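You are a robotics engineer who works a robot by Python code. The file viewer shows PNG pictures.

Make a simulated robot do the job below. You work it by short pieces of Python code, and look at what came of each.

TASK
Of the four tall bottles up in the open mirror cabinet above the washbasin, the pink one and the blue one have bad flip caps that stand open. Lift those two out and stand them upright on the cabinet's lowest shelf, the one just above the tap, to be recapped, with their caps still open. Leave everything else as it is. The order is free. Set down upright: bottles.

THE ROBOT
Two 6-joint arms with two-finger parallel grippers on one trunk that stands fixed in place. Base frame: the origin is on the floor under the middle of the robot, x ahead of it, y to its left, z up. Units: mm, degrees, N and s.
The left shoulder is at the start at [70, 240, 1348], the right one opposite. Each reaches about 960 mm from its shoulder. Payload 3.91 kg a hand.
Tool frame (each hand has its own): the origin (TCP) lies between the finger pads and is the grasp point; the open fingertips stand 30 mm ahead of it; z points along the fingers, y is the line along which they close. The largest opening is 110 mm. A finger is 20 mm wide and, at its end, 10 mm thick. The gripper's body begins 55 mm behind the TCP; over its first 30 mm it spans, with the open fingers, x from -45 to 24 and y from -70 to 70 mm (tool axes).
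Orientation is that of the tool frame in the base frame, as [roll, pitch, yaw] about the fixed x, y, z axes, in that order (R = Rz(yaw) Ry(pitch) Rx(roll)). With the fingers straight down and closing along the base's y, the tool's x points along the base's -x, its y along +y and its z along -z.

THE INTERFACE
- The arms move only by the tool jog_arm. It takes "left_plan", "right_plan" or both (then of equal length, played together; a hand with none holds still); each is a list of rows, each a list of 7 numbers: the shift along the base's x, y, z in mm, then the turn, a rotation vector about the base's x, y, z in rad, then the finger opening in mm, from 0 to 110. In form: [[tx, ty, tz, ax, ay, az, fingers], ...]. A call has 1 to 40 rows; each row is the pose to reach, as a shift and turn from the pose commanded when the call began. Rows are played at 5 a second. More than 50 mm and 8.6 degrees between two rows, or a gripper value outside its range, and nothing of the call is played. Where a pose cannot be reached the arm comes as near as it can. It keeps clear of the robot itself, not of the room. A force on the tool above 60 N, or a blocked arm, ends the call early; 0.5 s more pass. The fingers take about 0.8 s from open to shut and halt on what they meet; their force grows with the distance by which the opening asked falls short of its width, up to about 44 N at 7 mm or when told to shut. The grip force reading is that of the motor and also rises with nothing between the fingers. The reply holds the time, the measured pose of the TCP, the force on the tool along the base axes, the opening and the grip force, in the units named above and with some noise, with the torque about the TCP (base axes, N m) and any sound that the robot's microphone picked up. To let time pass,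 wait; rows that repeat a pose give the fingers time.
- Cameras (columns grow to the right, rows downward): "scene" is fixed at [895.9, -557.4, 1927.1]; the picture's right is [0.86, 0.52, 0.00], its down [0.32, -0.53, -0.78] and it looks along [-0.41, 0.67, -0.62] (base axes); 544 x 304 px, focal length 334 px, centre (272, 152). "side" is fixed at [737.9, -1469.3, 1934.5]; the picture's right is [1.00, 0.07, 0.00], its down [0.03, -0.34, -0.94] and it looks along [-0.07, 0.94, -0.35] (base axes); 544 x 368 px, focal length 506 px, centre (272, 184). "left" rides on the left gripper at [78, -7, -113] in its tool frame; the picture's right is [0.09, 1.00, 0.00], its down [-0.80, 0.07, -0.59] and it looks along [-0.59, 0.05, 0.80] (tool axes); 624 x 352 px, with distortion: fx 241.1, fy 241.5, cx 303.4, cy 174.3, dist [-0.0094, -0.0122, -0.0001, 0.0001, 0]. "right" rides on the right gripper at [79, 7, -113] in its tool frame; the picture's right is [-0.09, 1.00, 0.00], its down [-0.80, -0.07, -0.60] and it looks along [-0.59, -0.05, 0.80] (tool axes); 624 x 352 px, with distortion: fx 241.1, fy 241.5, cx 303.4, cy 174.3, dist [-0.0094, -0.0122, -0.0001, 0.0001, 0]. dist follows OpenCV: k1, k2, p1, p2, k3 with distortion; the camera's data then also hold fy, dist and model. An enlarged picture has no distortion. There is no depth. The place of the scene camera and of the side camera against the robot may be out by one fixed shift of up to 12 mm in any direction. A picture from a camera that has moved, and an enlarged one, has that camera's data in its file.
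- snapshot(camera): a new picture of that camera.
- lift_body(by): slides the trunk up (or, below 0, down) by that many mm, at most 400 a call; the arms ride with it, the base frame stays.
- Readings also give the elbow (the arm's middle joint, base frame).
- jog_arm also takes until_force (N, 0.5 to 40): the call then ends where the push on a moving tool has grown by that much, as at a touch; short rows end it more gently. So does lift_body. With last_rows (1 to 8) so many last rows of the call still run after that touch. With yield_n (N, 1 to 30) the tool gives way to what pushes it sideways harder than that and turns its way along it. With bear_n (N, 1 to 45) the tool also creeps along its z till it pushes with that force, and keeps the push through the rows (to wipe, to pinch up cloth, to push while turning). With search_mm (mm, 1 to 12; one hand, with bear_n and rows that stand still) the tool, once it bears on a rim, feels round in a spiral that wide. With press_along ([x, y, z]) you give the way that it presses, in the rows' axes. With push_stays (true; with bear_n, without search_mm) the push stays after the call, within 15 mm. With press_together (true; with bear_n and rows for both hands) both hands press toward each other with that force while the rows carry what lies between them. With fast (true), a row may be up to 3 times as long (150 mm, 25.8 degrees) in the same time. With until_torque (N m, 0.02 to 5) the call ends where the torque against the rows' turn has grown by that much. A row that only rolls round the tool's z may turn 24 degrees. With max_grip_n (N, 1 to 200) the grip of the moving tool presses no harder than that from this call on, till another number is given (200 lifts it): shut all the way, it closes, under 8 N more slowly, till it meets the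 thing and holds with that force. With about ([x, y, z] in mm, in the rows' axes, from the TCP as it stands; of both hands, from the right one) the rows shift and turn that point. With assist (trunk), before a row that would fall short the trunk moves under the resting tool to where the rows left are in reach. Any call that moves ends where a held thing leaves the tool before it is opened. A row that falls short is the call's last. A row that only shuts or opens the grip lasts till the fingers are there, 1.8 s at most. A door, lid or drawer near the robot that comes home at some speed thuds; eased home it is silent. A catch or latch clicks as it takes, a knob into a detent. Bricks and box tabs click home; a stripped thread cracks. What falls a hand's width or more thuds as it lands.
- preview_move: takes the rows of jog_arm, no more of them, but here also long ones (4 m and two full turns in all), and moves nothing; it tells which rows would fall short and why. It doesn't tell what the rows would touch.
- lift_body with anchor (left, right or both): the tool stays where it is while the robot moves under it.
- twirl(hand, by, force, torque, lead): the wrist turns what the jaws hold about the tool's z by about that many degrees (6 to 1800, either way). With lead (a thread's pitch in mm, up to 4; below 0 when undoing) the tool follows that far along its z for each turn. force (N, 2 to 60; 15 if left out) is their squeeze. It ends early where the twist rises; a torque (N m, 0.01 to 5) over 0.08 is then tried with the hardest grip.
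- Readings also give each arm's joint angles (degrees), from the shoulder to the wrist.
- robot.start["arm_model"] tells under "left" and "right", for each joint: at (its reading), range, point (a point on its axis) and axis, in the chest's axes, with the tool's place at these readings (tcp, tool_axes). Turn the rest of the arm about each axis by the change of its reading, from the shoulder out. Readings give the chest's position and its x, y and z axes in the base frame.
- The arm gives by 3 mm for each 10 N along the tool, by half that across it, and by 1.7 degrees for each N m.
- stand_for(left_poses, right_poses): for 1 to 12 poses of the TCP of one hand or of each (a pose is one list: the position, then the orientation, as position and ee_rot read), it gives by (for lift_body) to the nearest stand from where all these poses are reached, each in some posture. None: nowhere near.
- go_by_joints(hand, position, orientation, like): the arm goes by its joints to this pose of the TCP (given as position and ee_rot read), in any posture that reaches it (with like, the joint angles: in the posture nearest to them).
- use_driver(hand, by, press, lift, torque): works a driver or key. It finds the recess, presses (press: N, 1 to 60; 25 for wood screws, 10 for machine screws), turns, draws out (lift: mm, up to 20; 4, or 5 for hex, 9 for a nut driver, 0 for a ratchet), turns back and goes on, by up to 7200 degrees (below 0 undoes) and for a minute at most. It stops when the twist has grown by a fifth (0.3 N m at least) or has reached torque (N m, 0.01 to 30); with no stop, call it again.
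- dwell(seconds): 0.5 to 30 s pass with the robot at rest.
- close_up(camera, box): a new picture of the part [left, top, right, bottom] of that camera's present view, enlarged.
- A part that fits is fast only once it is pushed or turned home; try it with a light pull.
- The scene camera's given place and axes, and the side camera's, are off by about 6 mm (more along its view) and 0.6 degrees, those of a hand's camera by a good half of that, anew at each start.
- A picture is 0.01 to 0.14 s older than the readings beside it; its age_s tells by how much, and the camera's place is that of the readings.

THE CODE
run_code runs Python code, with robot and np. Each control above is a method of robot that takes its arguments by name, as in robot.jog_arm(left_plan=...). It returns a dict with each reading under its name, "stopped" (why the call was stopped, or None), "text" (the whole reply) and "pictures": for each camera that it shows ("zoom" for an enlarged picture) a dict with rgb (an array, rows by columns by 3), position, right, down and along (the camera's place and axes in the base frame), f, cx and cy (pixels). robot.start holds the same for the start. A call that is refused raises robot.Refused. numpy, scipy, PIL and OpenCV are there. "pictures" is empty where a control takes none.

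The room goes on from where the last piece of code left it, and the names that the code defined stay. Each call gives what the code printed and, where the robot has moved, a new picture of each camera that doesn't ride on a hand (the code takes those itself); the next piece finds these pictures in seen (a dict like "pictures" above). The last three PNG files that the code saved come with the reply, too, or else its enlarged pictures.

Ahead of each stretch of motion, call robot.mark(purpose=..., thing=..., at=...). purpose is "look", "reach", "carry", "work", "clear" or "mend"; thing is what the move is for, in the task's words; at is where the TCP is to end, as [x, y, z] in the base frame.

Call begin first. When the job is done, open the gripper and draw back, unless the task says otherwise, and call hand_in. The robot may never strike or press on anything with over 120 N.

Request:
begin()

```text
The code runs in /workdir/runs/start0.
clock: 0.0
left_position: [461.9, 514.0, 1476.0]
left_ee_rot: [-179.9, 0.1, 179.9]
left_ft_force: [1.0, 0.1, 0.0]
left_torque: [0.02, -0.01, -0.02]
left_grip_width: 110.1
left_finger_force: 0.1
left_joint angles: [-1.5, 140.2, 0.0, 90.3, 140.2, -88.1, 0.2]
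left_elbow: [99.8, 504.1, 1662.1]
right_position: [450.3, -378.1, 1296.1]
right_ee_rot: [-180.0, -0.1, -179.9]
right_ft_force: [-0.1, -0.3, -1.0]
right_torque: [-0.02, -0.02, 0.04]
right_grip_width: 109.9
right_finger_force: 0.0
right_joint angles: [-11.2, 146.5, 0.0, 119.4, -41.2, 55.2, -160.8]
right_elbow: [156.4, -465.8, 1679.1]
trunk travel left (down, up): [-843.0, 97.0]
chest position: [2.8, -0.5, 1346.7]
chest axes: [[1.0, 0.0, -0.0021], [0.0, 1.0, -0.0003], [0.0021, 0.0003, 1.0]]
at 0 s; pictures: scene, side
```

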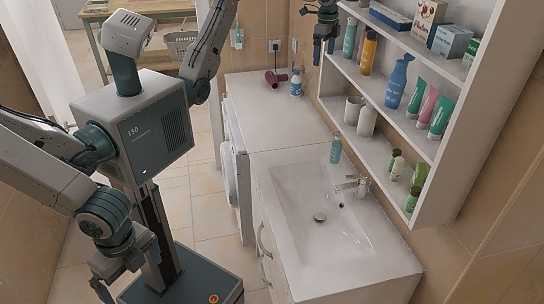

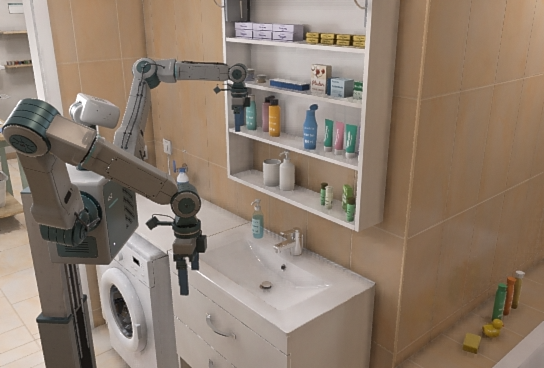

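```python
from PIL import Image
import json
print(robot.start.keys())
print(robot.start['arm_model'])
def sv(p,name,s=1):
    im=Image.fromarray(p['rgb'])
    if s!=1: im=im.resize((im.width*s,im.height*s),Image.LANCZOS)
    im.save(name)
def info(p): return {k:v for k,v in p.items() if k!='rgb'}
z1=robot.close_up(camera='scene',box=[310,0,480,130])['pictures']['zoom'];sv(z1,'z1.png');print(info(z1),z1['rgb'].shape)
z2=robot.close_up(camera='side',box=[220,70,380,180])['pictures']['zoom'];sv(z2,'z2.png');print(info(z2),z2['rgb'].shape)
z3=robot.close_up(camera='side',box=[220,140,380,260])['pictures']['zoom'];sv(z3,'z3.png');print(info(z3))
for k,p in robot.start['pictures'].items(): print(k,info(p))
```

```text
dict_keys(['stopped', 'text', 'clock', 'left_position', 'left_ee_rot', 'left_ft_force', 'left_torque', 'left_grip_width', 'left_finger_force', 'left_joint angles', 'left_elbow', 'right_position', 'right_ee_rot', 'right_ft_force', 'right_torque', 'right_grip_width', 'right_finger_force', 'right_joint angles', 'right_elbow', 'trunk travel left (down, up)', 'chest position', 'chest axes', 'pictures', 'arm_model'])
{'left': {'at': [-1.49, 140.16, 0.0, 90.31, 140.2, -88.07, 0.23], 'range': [[-66.0, 170.0], [-23.0, 147.0], [0.0, 0.0], [2.0, 144.0], [-164.0, 164.0], [-115.0, 115.0], [-172.0, 172.0]], 'point': [[67.2, 165.3, 0.9], [67.2, 239.5, 0.9], [69.5, 318.3, 95.4], [94.7, 502.1, 315.2], [210.4, 514.5, 327.4], [455.1, 513.7, 320.5], [455.4, 513.7, 265.5]], 'axis': [[0.0, -1.0, -0.0003], [0.9997, 0.0, -0.0239], [0.0, 0.0, 0.0], [-0.0153, 0.768, -0.6402], [-0.9996, 0.0034, 0.028], [-0.0034, -1.0, 0.0005], [-0.0057, 0.0005, 1.0]], 'slides': [False, False, False, False, False, False, False], 'tcp': [456.1, 513.6, 130.5], 'tool_axes': [[-1.0, -0.0006, -0.0057], [-0.0006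, 1.0, -0.0005], [0.0057, -0.0005, -1.0]]}, 'right': {'at': [-11.17, 146.51, 0.0, 119.37, -41.22, 55.18, -160.77], 'range': [[-66.0, 170.0], [-23.0, 147.0], [0.0, 0.0], [2.0, 144.0], [-164.0, 164.0], [-115.0, 115.0], [-172.0, 172.0]], 'point': [[67.2, -166.3, 0.8], [67.2, -240.5, 0.7], [86.9, -308.4, 101.4], [152.4, -466.8, 332.4], [254.3, -445.2, 279.4], [444.5, -378.9, 140.2], [444.7, -378.9, 85.2]], 'axis': [[0.0, -1.0, -0.0003], [-0.9815, -0.0001, 0.1916], [0.0, 0.0, 0.0], [0.1057, 0.8338, 0.5418], [0.777, 0.2708, -0.5683], [-0.3294, 0.9442, -0.0005], [0.0032, 0.0006, -1.0]], 'slides': [False, False, False, False, False, False, False], 'tcp': [445.1, -378.8, -49.8], 'tool_axes': [[-1.0, -0.0001, -0.0032], [-0.0001, 1.0, 0.0006], [0.0032, 0.0006, -1.0]]}}
{'position': array([ 895.9, -557.4, 1927.1]), 'right': array([0.8563, 0.5165, 0.    ]), 'down': array([ 0.32  , -0.5306, -0.7849]), 'along': array([-0.4054,  0.6721, -0.6196]), 'f': 780.1, 'cx': -15.6, 'cy': 355.4, 'age_s': 0.069} (304, 544, 3)
{'position': array([  737.9, -1469.3,  1934.5]), 'right': array([0.9973, 0.074 , 0.    ]), 'down': array([ 0.0256, -0.3449, -0.9383]), 'along': array([-0.0695,  0.9357, -0.3458]), 'f': 1691.2, 'cx': 178.3, 'cy': 381.4, 'age_s': 0.086} (368, 544, 3)
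{'position': array([  737.9, -1469.3,  1934.5]), 'right': array([0.9973, 0.074 , 0.    ]), 'down': array([ 0.0256, -0.3449, -0.9383]), 'along': array([-0.0695,  0.9357, -0.3458]), 'f': 1550.3, 'cx': 186.1, 'cy': 134.9, 'age_s': 0.086}
scene {'position': array([ 895.9, -557.4, 1927.1]), 'right': array([0.8563, 0.5165, 0.    ]), 'down': array([ 0.32  , -0.5306, -0.7849]), 'along': array([-0.4054,  0.6721, -0.6196]), 'f': 333.6, 'cx': 272.0, 'cy': 152.0, 'age_s': 0.069}
right {'position': array([ 371.7, -370.5, 1407.6]), 'right': array([ 0.0878,  0.9961, -0.0015]), 'down': array([ 0.8024, -0.0698,  0.5927]), 'along': array([ 0.5903, -0.0531, -0.8054]), 'f': 241.1, 'cx': 303.4, 'cy': 174.3, 'fy': 241.5, 'dist': array([-0.0094, -0.0122, -0.0001,  0.0001,  0.    ]), 'model': 'radial', 'age_s': 0.03}
left {'position': array([ 382.5,  507.4, 1587.4]), 'right': array([-0.0883,  0.9961, -0.0017]), 'down': array([0.8   , 0.072 , 0.5957]), 'along': array([ 0.5935,  0.0512, -0.8033]), 'f': 241.1, 'cx': 303.4, 'cy': 174.3, 'fy': 241.5, 'dist': array([-0.0094, -0.0122, -0.0001,  0.0001,  0.    ]), 'model': 'radial', 'age_s': 0.054}
side {'position': array([  737.9, -1469.3,  1934.5]), 'right': array([0.9973, 0.074 , 0.    ]), 'down': array([ 0.0256, -0.3449, -0.9383]), 'along': array([-0.0695,  0.9357, -0.3458]), 'f': 505.5, 'cx': 272.0, 'cy': 184.0, 'age_s': 0.086}
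at 0 s; pictures: z1.png, z2.png, z3.png
```

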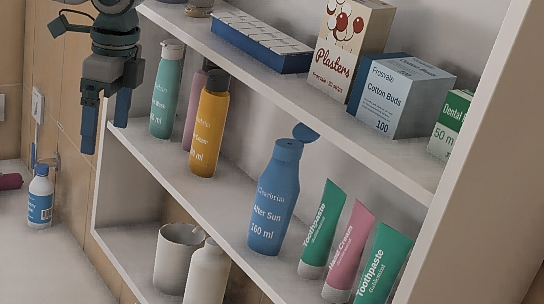

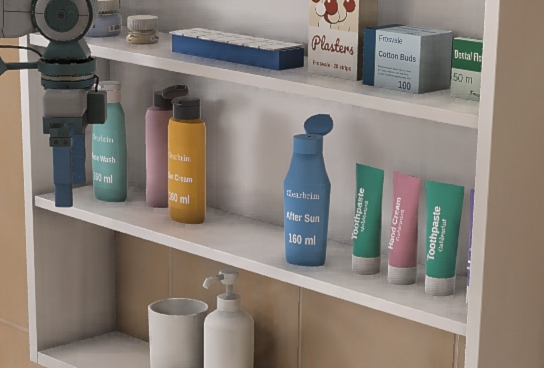

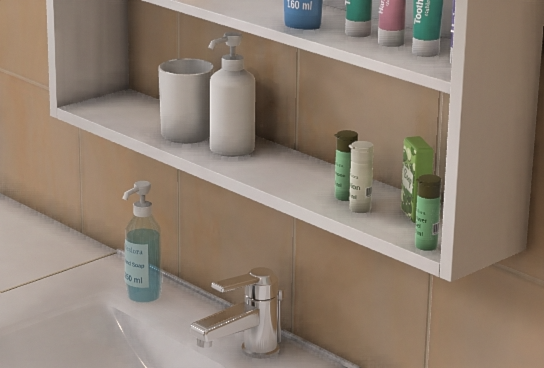

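```python
L=robot.snapshot(camera='left')['pictures']['left'];R=robot.snapshot(camera='right')['pictures']['right']
Image.fromarray(np.vstack([L['rgb'],R['rgb']])).resize((936,1056),Image.LANCZOS).save('h.png')
za=robot.close_up(camera='scene',box=[320,10,400,90])['pictures']['zoom'];sv(za,'za.png',2);print(info(za))
zb=robot.close_up(camera='side',box=[225,85,315,146])['pictures']['zoom'];sv(zb,'zb.png',2);print(info(zb))
```

```text
{'position': array([ 895.9, -557.4, 1927.1]), 'right': array([0.8563, 0.5165, 0.    ]), 'down': array([ 0.32  , -0.5306, -0.7849]), 'along': array([-0.4054,  0.6721, -0.6196]), 'f': 1267.7, 'cx': -62.4, 'cy': 539.6, 'age_s': 0.069}
{'position': array([  737.9, -1469.3,  1934.5]), 'right': array([0.9973, 0.074 , 0.    ]), 'down': array([ 0.0256, -0.3449, -0.9383]), 'along': array([-0.0695,  0.9357, -0.3458]), 'f': 3049.8, 'cx': 284.1, 'cy': 597.2, 'age_s': 0.086}
at 0 s; pictures: h.png, za.png, zb.png
```

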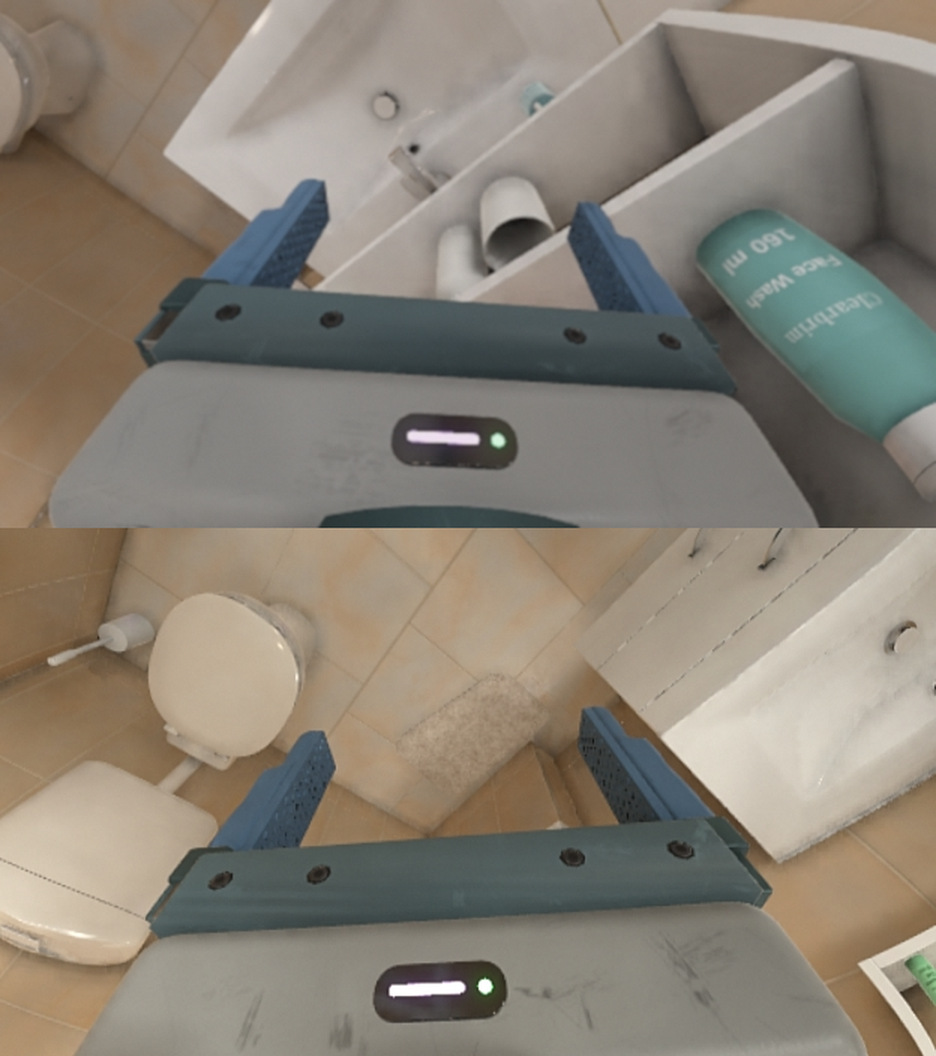

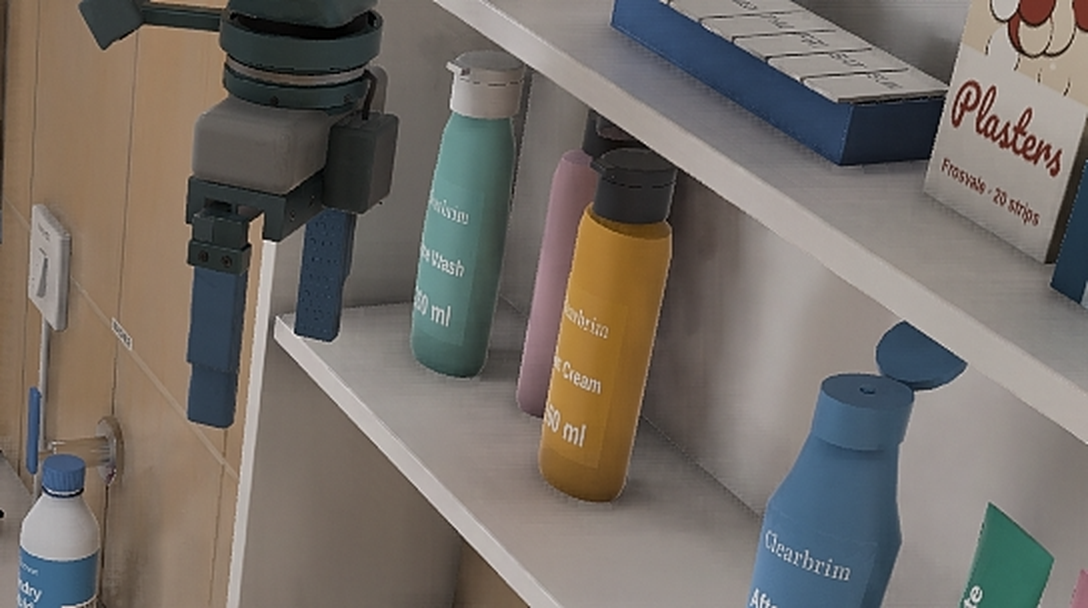

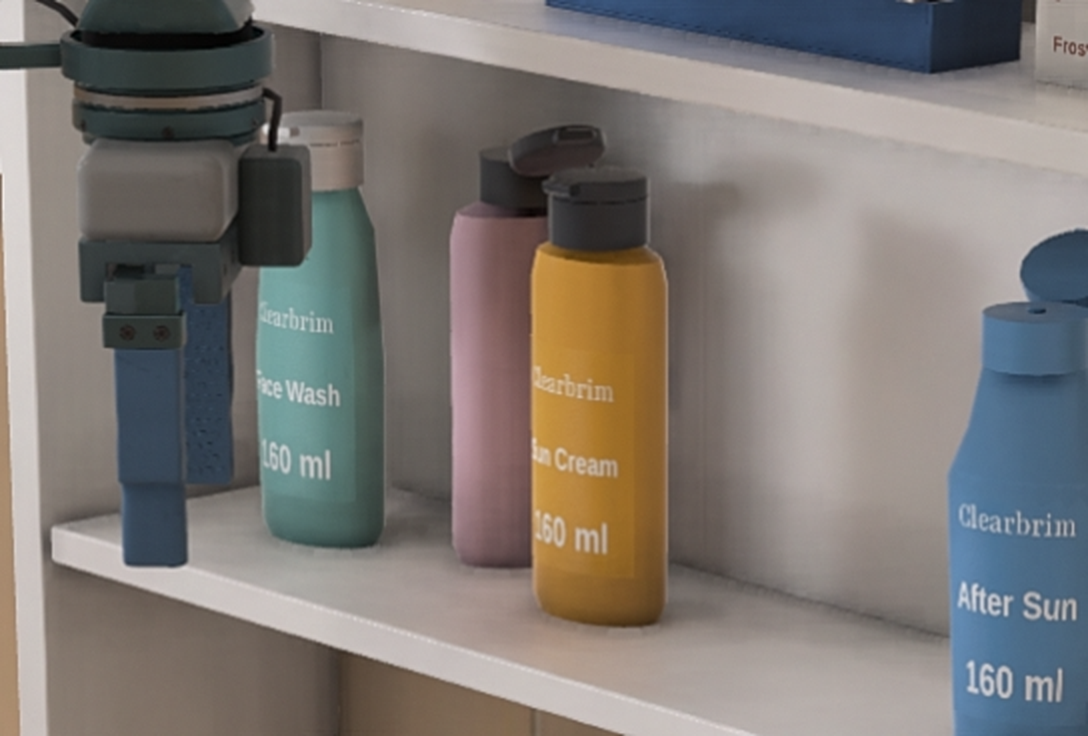

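```python
import cv2
def ray(p,u,v):
    if 'dist' in p and p['dist'] is not None:
        K=np.array([[p['f'],0,p['cx']],[0,p.get('fy',p['f']),p['cy']],[0,0,1]])
        x,y=cv2.undistortPoints(np.array([[[u,v]]],float),K,np.array(p['dist'],float))[0,0]
    else:
        x=(u-p['cx'])/p['f'];y=(v-p['cy'])/p['f']
    d=np.array(p['along'])+x*np.array(p['right'])+y*np.array(p['down'])
    return np.array(p['position'],float),d/np.linalg.norm(d)
def tri(*obs):
    A=np.zeros((3,3));b=np.zeros(3);rs=[ray(*o) for o in obs]
    for o,d in rs:
        M=np.eye(3)-np.outer(d,d);A+=M;b+=M@o
    X=np.linalg.solve(A,b)
    return X.round(1),[round(float(np.linalg.norm(np.cross(X-o,d))),1) for o,d in rs]
def proj(p,X):
    X=np.array(X,float)-p['position']
    x,y,z=X@p['right'],X@p['down'],X@p['along']
    x/=z;y/=z
    if 'dist' in p:
        k=p['dist'];r2=x*x+y*y;s=1+k[0]*r2+k[1]*r2*r2
        x,y=x*s+2*k[2]*x*y+k[3]*(r2+2*x*x),y*s+k[2]*(r2+2*y*y)+2*k[3]*x*y
    return np.array([p['cx']+p['f']*x,p['cy']+p.get('fy',p['f'])*y])
def onz(p,u,v,z):
    o,d=ray(p,u,v);return (o+d*(z-o[2])/d[2]).round(1)
print('shelf2 front-left top', tri((za,276/2,319/2),(zb,53/2,528/2)))
print('orange cap top', tri((za,637/2,160/2),(zb,599/2,177/2)))
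print('blue cap hole', tri((za,868/2,389/2),(zb,1038/2,311/2)))
print('green cap top', tri((za,490/2,61/2),(zb,318/2,120/2)))
print('finger near tip', tri((za,211/2,425/2),(zb,155/2,565/2)))
print('finger far tip', tri((za,316/2,339/2),(zb,202/2,483/2)))
zc=robot.close_up(camera='scene',box=[305,70,395,160])['pictures']['zoom'];sv(zc,'zc.png',2)
zd=robot.close_up(camera='scene',box=[355,140,465,235])['pictures']['zoom'];sv(zd,'zd.png',2)
ze=robot.close_up(camera='side',box=[295,170,385,235])['pictures']['zoom'];sv(ze,'ze.png',2)
```

```text
shelf2 front-left top (array([ 380.6,  730.9, 1382.9]), [2.2, 2.2])
orange cap top (array([ 592.1,  620.4, 1538.2]), [2.2, 2.2])
blue cap hole (array([ 744.1,  430.5, 1532.8]), [0.9, 0.9])
green cap top (array([ 482.5,  726.6, 1537.8]), [2.7, 2.7])
finger near tip (array([ 455.7,  475.8, 1434.6]), [1.6, 1.6])
finger far tip (array([ 454.8,  600.7, 1432.3]), [1.8, 1.8])
at 0 s; pictures: zc.png, zd.png, ze.png
```

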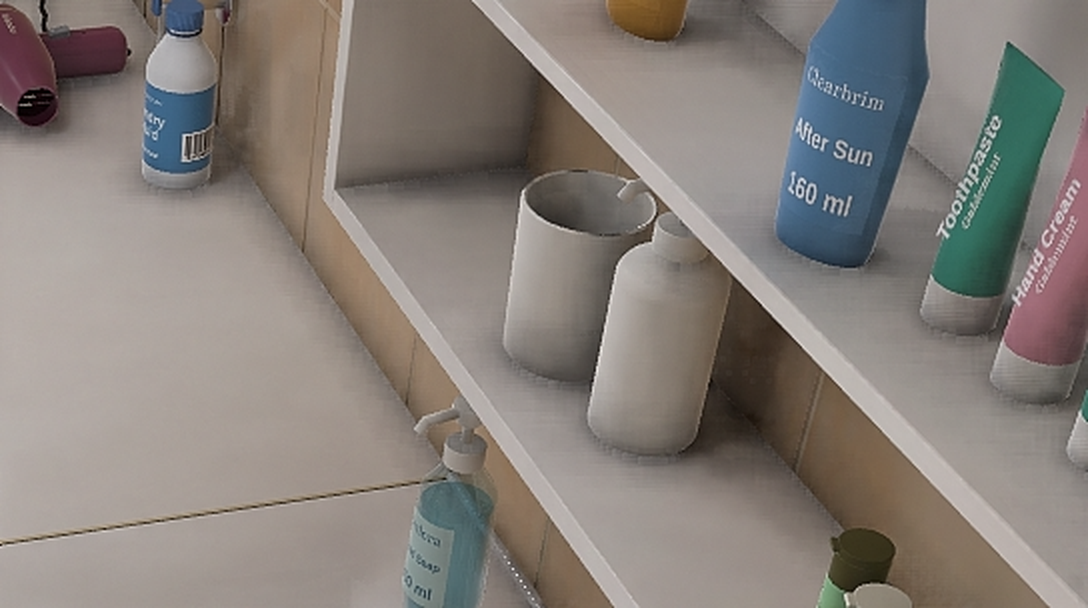

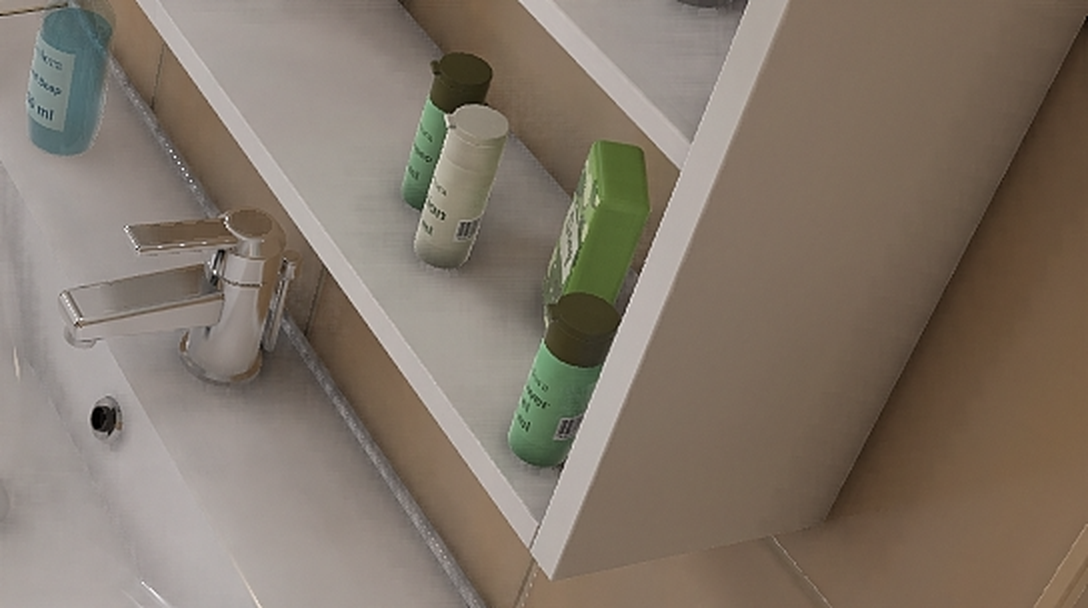

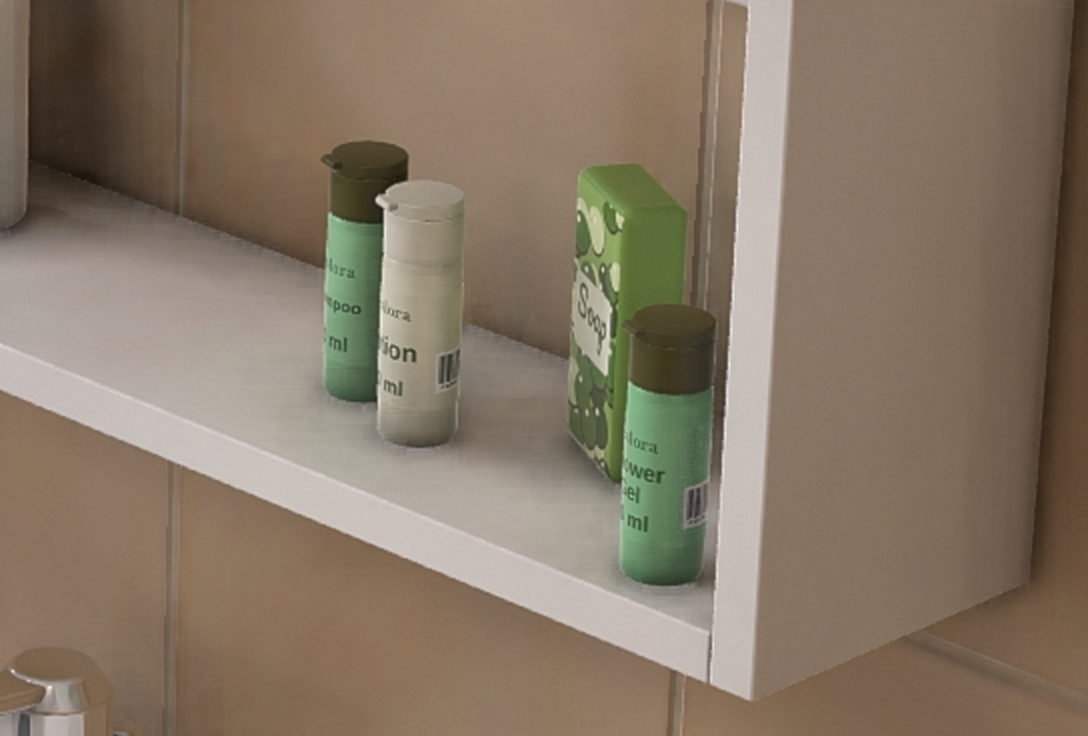

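```python
print('low front-right top', tri((zd,539/2,523/2),(ze,709/2,632/2)))
print('side panel bottom outer front', tri((zd,552/2,579/2),(ze,752/2,700/2)))
print('side panel bottom outer back', tri((zd,826/2,521/2),(ze,1029/2,581/2)))
print('low front-left top', tri((zc,335/2,190/2),(z3,57,108)))
print('lotion top',tri((zd,480/2,122/2),(ze,425/2,193/2)))
print('shampoo top',tri((zd,465/2,70/2),(ze,369/2,153/2)))
print('gel top',tri((zd,586/2,314/2),(ze,674/2,318/2)))
la=robot.close_up(camera='left',box=[400,0,624,126])['pictures']['zoom'];sv(la,'la.png',2);print(info(la),la['rgb'].shape)
lb=robot.close_up(camera='left',box=[220,30,420,200])['pictures']['zoom'];sv(lb,'lb.png',2)
ra=robot.close_up(camera='right',box=[424,200,624,352])['pictures']['zoom'];sv(ra,'ra.png',2)
```

```text
low front-right top (array([ 909.7,  189.1, 1170.8]), [0.6, 0.6])
side panel bottom outer front (array([ 922.8,  175.8, 1154. ]), [0.7, 0.7])
side panel bottom outer back (array([1023. ,  278.2, 1151.6]), [0.2, 0.2])
low front-left top (array([ 376.7,  729. , 1162. ]), [2.4, 2.4])
lotion top (array([ 822.5,  347.1, 1257. ]), [0.4, 0.4])
shampoo top (array([ 804.9,  386.1, 1256.5]), [0.1, 0.1])
gel top (array([ 897.4,  233.2, 1259.3]), [0.3, 0.3])
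{'position': array([ 382.5,  507.4, 1587.4]), 'right': array([-0.0883,  0.9961, -0.0017]), 'down': array([0.8   , 0.072 , 0.5957]), 'along': array([ 0.5935,  0.0512, -0.8033]), 'f': 532.9, 'cx': -214.1, 'cy': 455.8, 'age_s': 0.054} (350, 624, 3)
at 0 s; pictures: la.png, lb.png, ra.png
```

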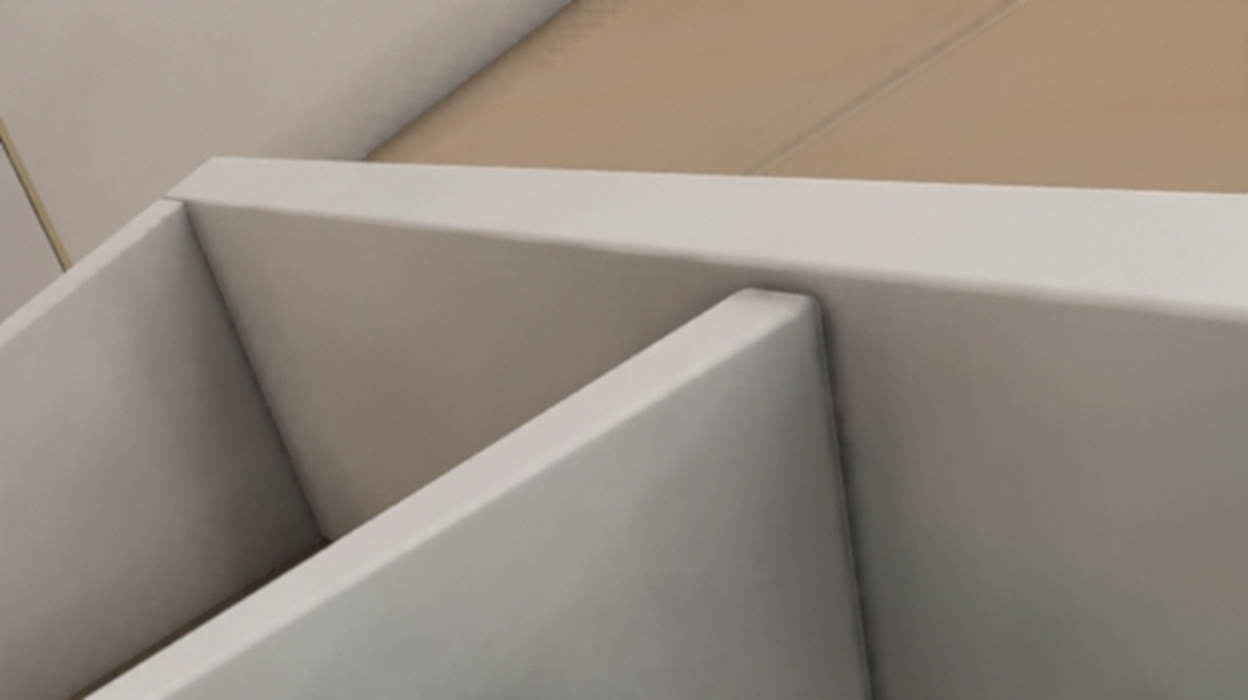

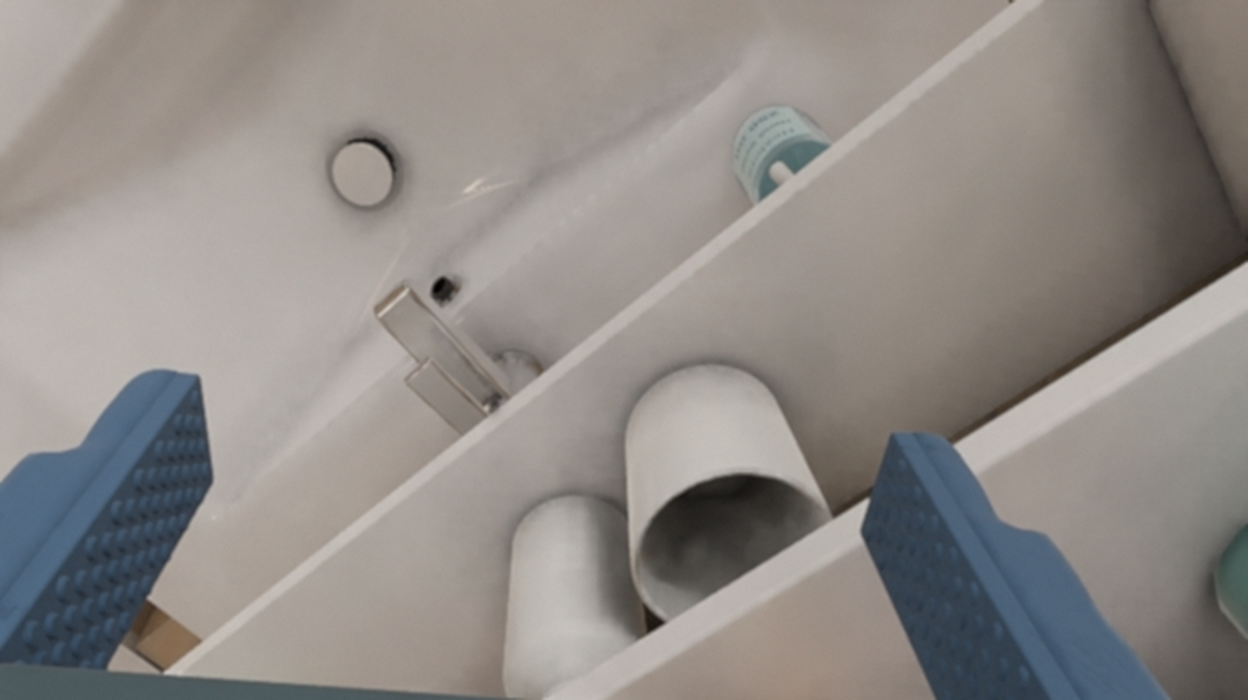

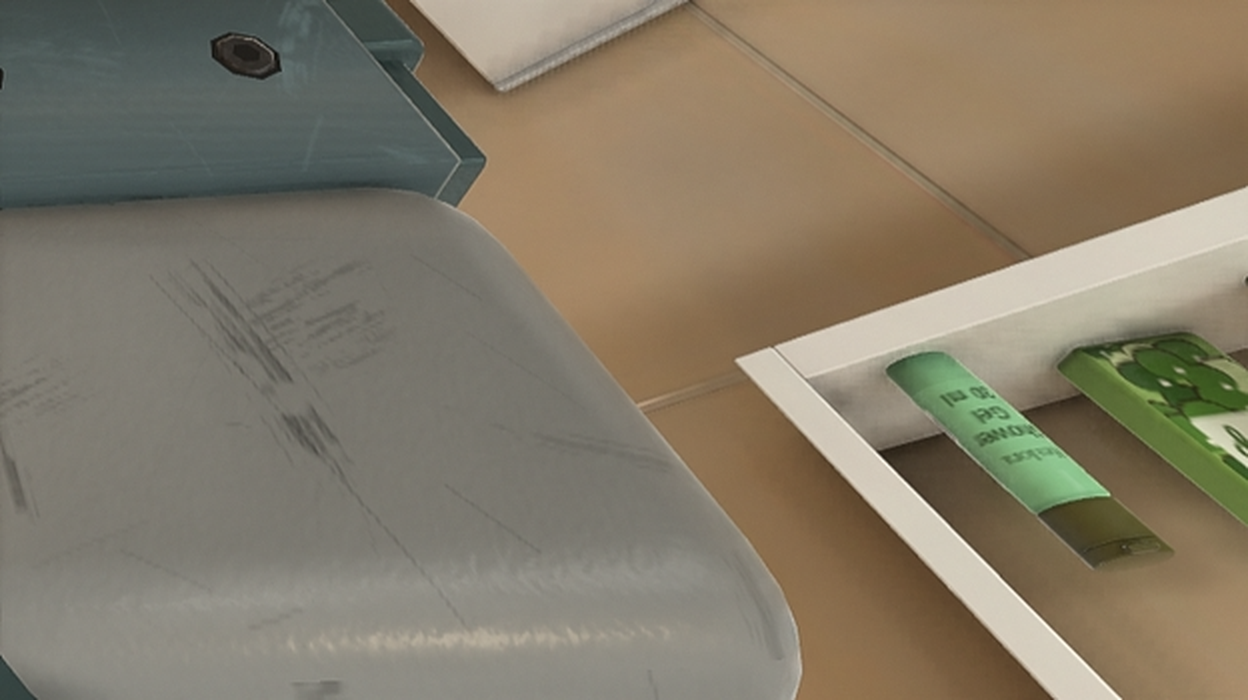

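```python
zf=robot.close_up(camera='side',box=[150,235,300,336])['pictures']['zoom'];sv(zf,'zf.png',2)
zg=robot.close_up(camera='scene',box=[285,185,435,304])['pictures']['zoom'];sv(zg,'zg.png',2)
rb=robot.close_up(camera='right',box=[400,40,624,240])['pictures']['zoom'];sv(rb,'rb.png',2)
```

```text
at 0 s; pictures: zf.png, zg.png, rb.png
```

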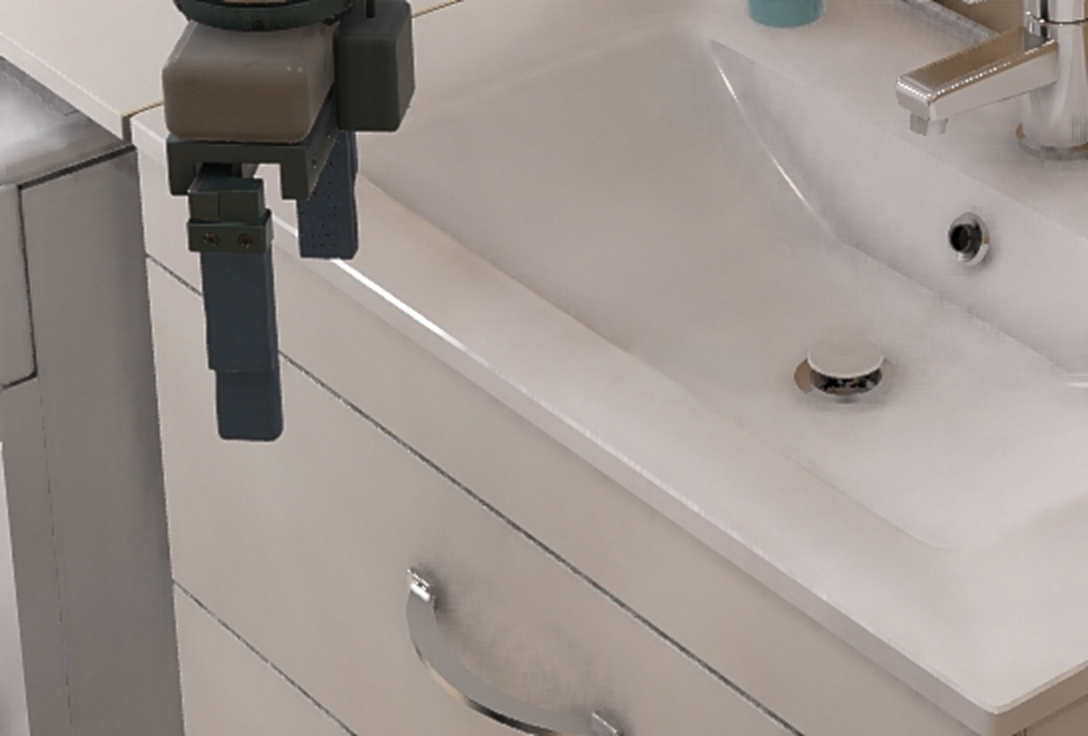

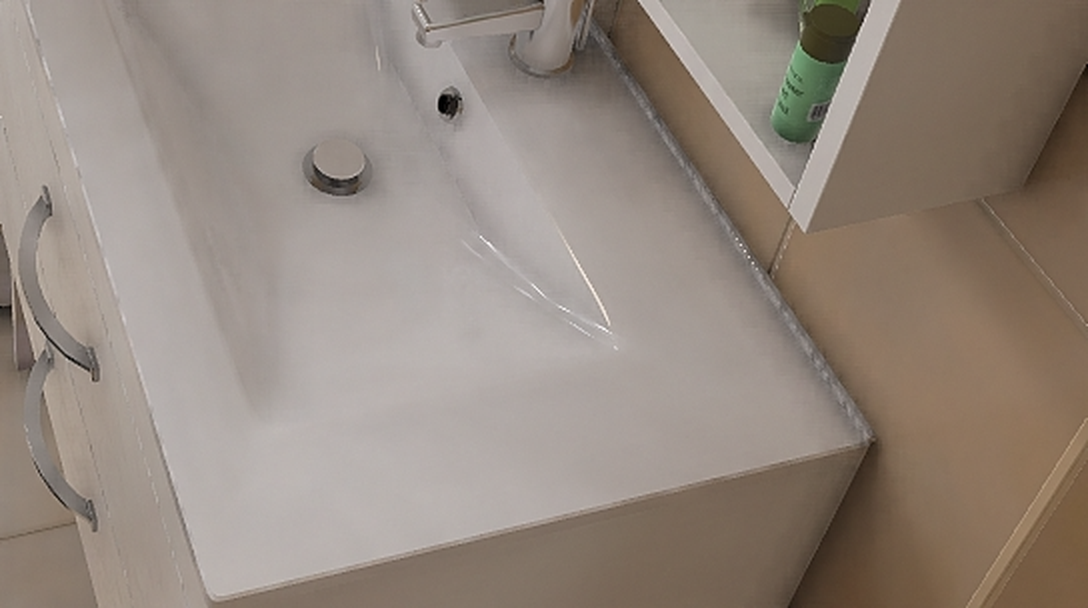

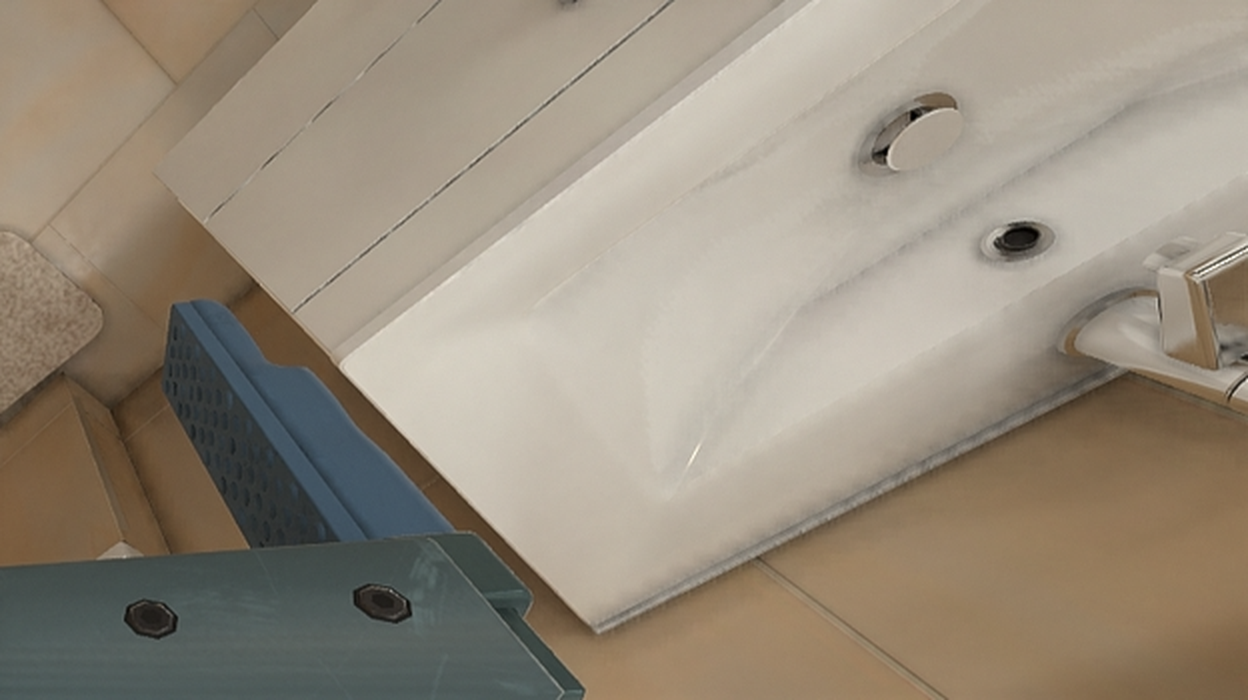

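```python
from scipy.spatial.transform import Rotation as Rot
from scipy.optimize import least_squares
def Rm(e): return Rot.from_euler('xyz',e,degrees=True).as_matrix()
for p in (z1,za,zc,zd,zg): p['cam']='scene'
for p in (z2,z3,zb,ze,zf): p['cam']='side'
for p in (la,lb,L): p['cam']='left'
for p in (ra,rb,R): p['cam']='right'
cams=['scene','side','left','right']
def corr(p,c):
    B=np.array([p['right'],p['down'],p['along']]).T
    U,_,Vt=np.linalg.svd(B);B=U@Vt
    q=dict(p);q['position']=np.array(p['position'])+B@c[:3]
    B2=B@Rot.from_rotvec(np.radians(c[3:])).as_matrix()
    q['right'],q['down'],q['along']=B2.T
    return q
S=robot.start
def toolpt(h,x,S=S): return np.array(S[h+'_position'])+Rm(S[h+'_ee_rot'])@np.array(x,float)
ties={
's2FL':[(za,276/2,319/2),(zb,53/2,528/2),(la,815/2,297/2)],
's2FLb':[(za,275/2,338/2),(zb,53/2,561/2),(la,750/2,288/2)],
's1FL':[(zc,335/2,190/2),(z3,57,108),(la,185/2,202/2)],
's1FR':[(zd,539/2,523/2),(ze,709/2,632/2),(ra,805/2,378/2)],
'pFR':[(zd,552/2,579/2),(ze,752/2,700/2),(ra,736/2,360/2)],
'pBR':[(zd,826/2,521/2),(ze,1029/2,581/2)],
'drain':[(zg,339/2,158/2),(zf,846/2,357/2),(lb,362/2,174/2),(rb,925/2,139/2)],
'over':[(zg,449/2,103/2),(zf,964/2,238/2),(lb,443/2,289/2),(rb,1020/2,237/2)],
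'bFR':[(zg,213/2,600/2),(zf,997/2,712/2),(rb,341/2,366/2),(L,165/1.5,153/1.5)],
'orange':[(za,637/2,160/2),(zb,599/2,177/2)],
'blue':[(za,868/2,389/2),(zb,1038/2,311/2)],
'lotion':[(zd,480/2,122/2),(ze,425/2,193/2)],
'shampoo':[(zd,465/2,70/2),(ze,369/2,153/2)],
'gel':[(zd,586/2,314/2),(ze,674/2,318/2),(ra,1133/2,558/2)],
}
known=[(toolpt('left',[0,-63,30]),za,211/2,425/2,1.5),(toolpt('left',[0,-63,30]),zb,155/2,565/2,1.5),
(toolpt('left',[0,55,30]),za,316/2,339/2,1.5),(toolpt('left',[0,55,30]),zb,202/2,483/2,2),
(toolpt('right',[0,-63,30]),zf,249/2,440/2,1.5),(toolpt('right',[0,55,30]),zf,326/2,258/2,1.5),
(toolpt('left',[10,-55,30]),lb,199/2,375/2,1.5),(toolpt('left',[-10,-55,30]),lb,213/2,478/2,1.5),
(toolpt('left',[10,55,30]),lb,892/2,434/2,1.5),(toolpt('left',[-10,55,30]),lb,862/2,531/2,1.5),
(toolpt('right',[10,55,30]),rb,173/2,305/2,1.5),(toolpt('right',[-10,55,30]),rb,164/2,392/2,1.5)]
def BA(ties,known,extra=None,verbose=True):
    names=list(ties)
    x0=np.concatenate([np.zeros(24)]+[tri(*ties[n])[0] for n in names])
    def res(x,show=False):
        C={c:x[6*i:6*i+6] for i,c in enumerate(cams)};P={n:x[24+3*i:27+3*i] for i,n in enumerate(names)}
        r=[]
        for c in cams:
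            s=(9,0.6) if c in('scene','side') else (2.5,0.35)
            r+=list(C[c][:3]/s[0])+list(C[c][3:]/s[1])
        for n in names:
            for p,u,v in ties[n]:
                o,d=ray(corr(p,C[p['cam']]),u,v);e=np.cross(P[n]-o,d);r+=list(e/1.0)
                if show: print(n,p['cam'],round(np.linalg.norm(e),1),end='; ')
        for X,p,u,v,s in known:
            o,d=ray(corr(p,C[p['cam']]),u,v);e=np.cross(X-o,d);r+=list(e/s)
            if show: print('known',p['cam'],round(np.linalg.norm(e),1),end='; ')
        r+=[(P['s1FL'][2]-P['s1FR'][2])/1,(P['pFR'][2]-P['pBR'][2])/1]+list((P['s2FL']-P['s2FLb'])[:2])
        if extra: r+=extra(P)
        return (C,P) if show else np.array(r)
    s=least_squares(res,x0,loss='soft_l1')
    return res(s.x,True)
C,P=BA(ties,known)
print()
for k in C: print(k,C[k].round(2))
for k in P: print(k,P[k].round(1))
```

```text
s2FL scene 0.8; s2FL side 0.7; s2FL left 0.1; s2FLb scene 0.2; s2FLb side 0.2; s2FLb left 0.1; s1FL scene 0.3; s1FL side 0.2; s1FL left 0.4; s1FR scene 0.5; s1FR side 0.2; s1FR right 0.5; pFR scene 0.3; pFR side 0.1; pFR right 0.4; pBR scene 0.4; pBR side 0.8; drain scene 0.5; drain side 0.8; drain left 0.1; drain right 0.2; over scene 0.9; over side 0.2; over left 0.5; over right 0.7; bFR scene 1.3; bFR side 0.2; bFR right 0.7; bFR left 0.5; orange scene 0.4; orange side 0.4; blue scene 0.1; blue side 0.1; lotion scene 0.1; lotion side 0.1; shampoo scene 0.4; shampoo side 0.4; gel scene 0.5; gel side 0.9; gel right 0.3; known scene 1.1; known side 0.6; known scene 0.9; known side 0.5; known side 0.6; known side 0.7; known left 0.7; known left 1.1; known left 0.5; known left 1.4; known right 0.3; known right 0.7; 
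scene [-0.34  3.93 -1.09  0.06 -0.02 -0.36]
side [ 0.07  5.99 -2.53  0.35  0.02  0.12]
left [ 1.81  3.13 -0.53  0.44 -0.31 -0.46]
right [-1.62  0.23 -0.38 -0.29  0.36  0.46]
s2FL [ 387.5  703.  1396. ]
s2FLb [ 387.5  703.1 1384.3]
s1FL [ 384.2  701.3 1179.1]
s1FR [ 910.   179.9 1179.3]
pFR [ 923.1  167.5 1162.3]
pBR [1021.9  267.5 1162. ]
drain [577.7 374.4 812.5]
over [643.1 441.  855.6]
bFR [684.5 -57.1 888.7]
orange [ 597.2  585.4 1550.7]
blue [ 746.2  402.  1544.1]
lotion [ 823.2  332.  1267.9]
shampoo [ 805.7  369.5 1268.1]
gel [ 897.6  225.8 1265.9]
at 0 s; pictures: none, as the robot has not moved
```

```python
O=P['s1FL'].copy();O[2]=0
U=(P['s1FR']-P['s1FL']);U[2]=0;U/=np.linalg.norm(U);Z=np.array([0,0,1.]);N=np.cross(Z,U)
B=np.array([U,N,Z]).T
def cab(X): return (B.T@(np.array(X)-O)).round(1)
def W(c): return O+B@np.array(c,float)
def cc(p): return corr(p,C[p['cam']])
print(U,N,np.degrees(np.arctan2(N[1],N[0])))
for k in P: print(k,cab(P[k]))
print('left tcp',cab(S['left_position']),'elbow',cab(S['left_elbow']),'sh',cab([70,240,1348]))
print('right tcp',cab(S['right_position']),'elbow',cab(S['right_elbow']),'sh',cab([70,-240,1348]))
def cu(cam,box):
    p=robot.close_up(camera=cam,box=box)['pictures']['zoom'];p['cam']=cam;return p
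zh=cu('side',[280,95,370,156]);sv(zh,'zh.png',2)
zi=cu('scene',[355,48,445,114]);sv(zi,'zi.png',2)
zj=cu('scene',[325,22,415,80]);sv(zj,'zj.png',2)
```

```text
[ 0.71005705 -0.70414415  0.        ] [ 0.70414415  0.71005705 -0.        ] 45.239557343920964
s2FL [1.100e+00 3.500e+00 1.396e+03]
s2FLb [1.0000e+00 3.6000e+00 1.3843e+03]
s1FL [   0.     0.  1179.1]
s1FR [ 740.4   -0.  1179.3]
pFR [7.5850e+02 4.0000e-01 1.1623e+03]
pBR [ 758.2  140.9 1162. ]
drain [367.6 -95.9 812.5]
over [367.1  -2.5 855.6]
bFR [ 747.2 -327.1  888.7]
orange [ 232.9   67.6 1550.7]
blue [ 467.8   42.4 1544.1]
lotion [ 571.7   46.9 1267.9]
shampoo [ 532.9   61.2 1268.1]
gel [ 699.3   23.8 1265.9]
left tcp [ 187.   -78.3 1476. ] elbow [ -63.1 -340.3 1662.1] sh [ 101.7 -548.8 1348. ]
right tcp [ 807.  -719.9 1296.1] elbow [ 660.  -989.1 1679.1] sh [ 439.7 -889.6 1348. ]
at 0 s; pictures: zh.png, zi.png, zj.png
```

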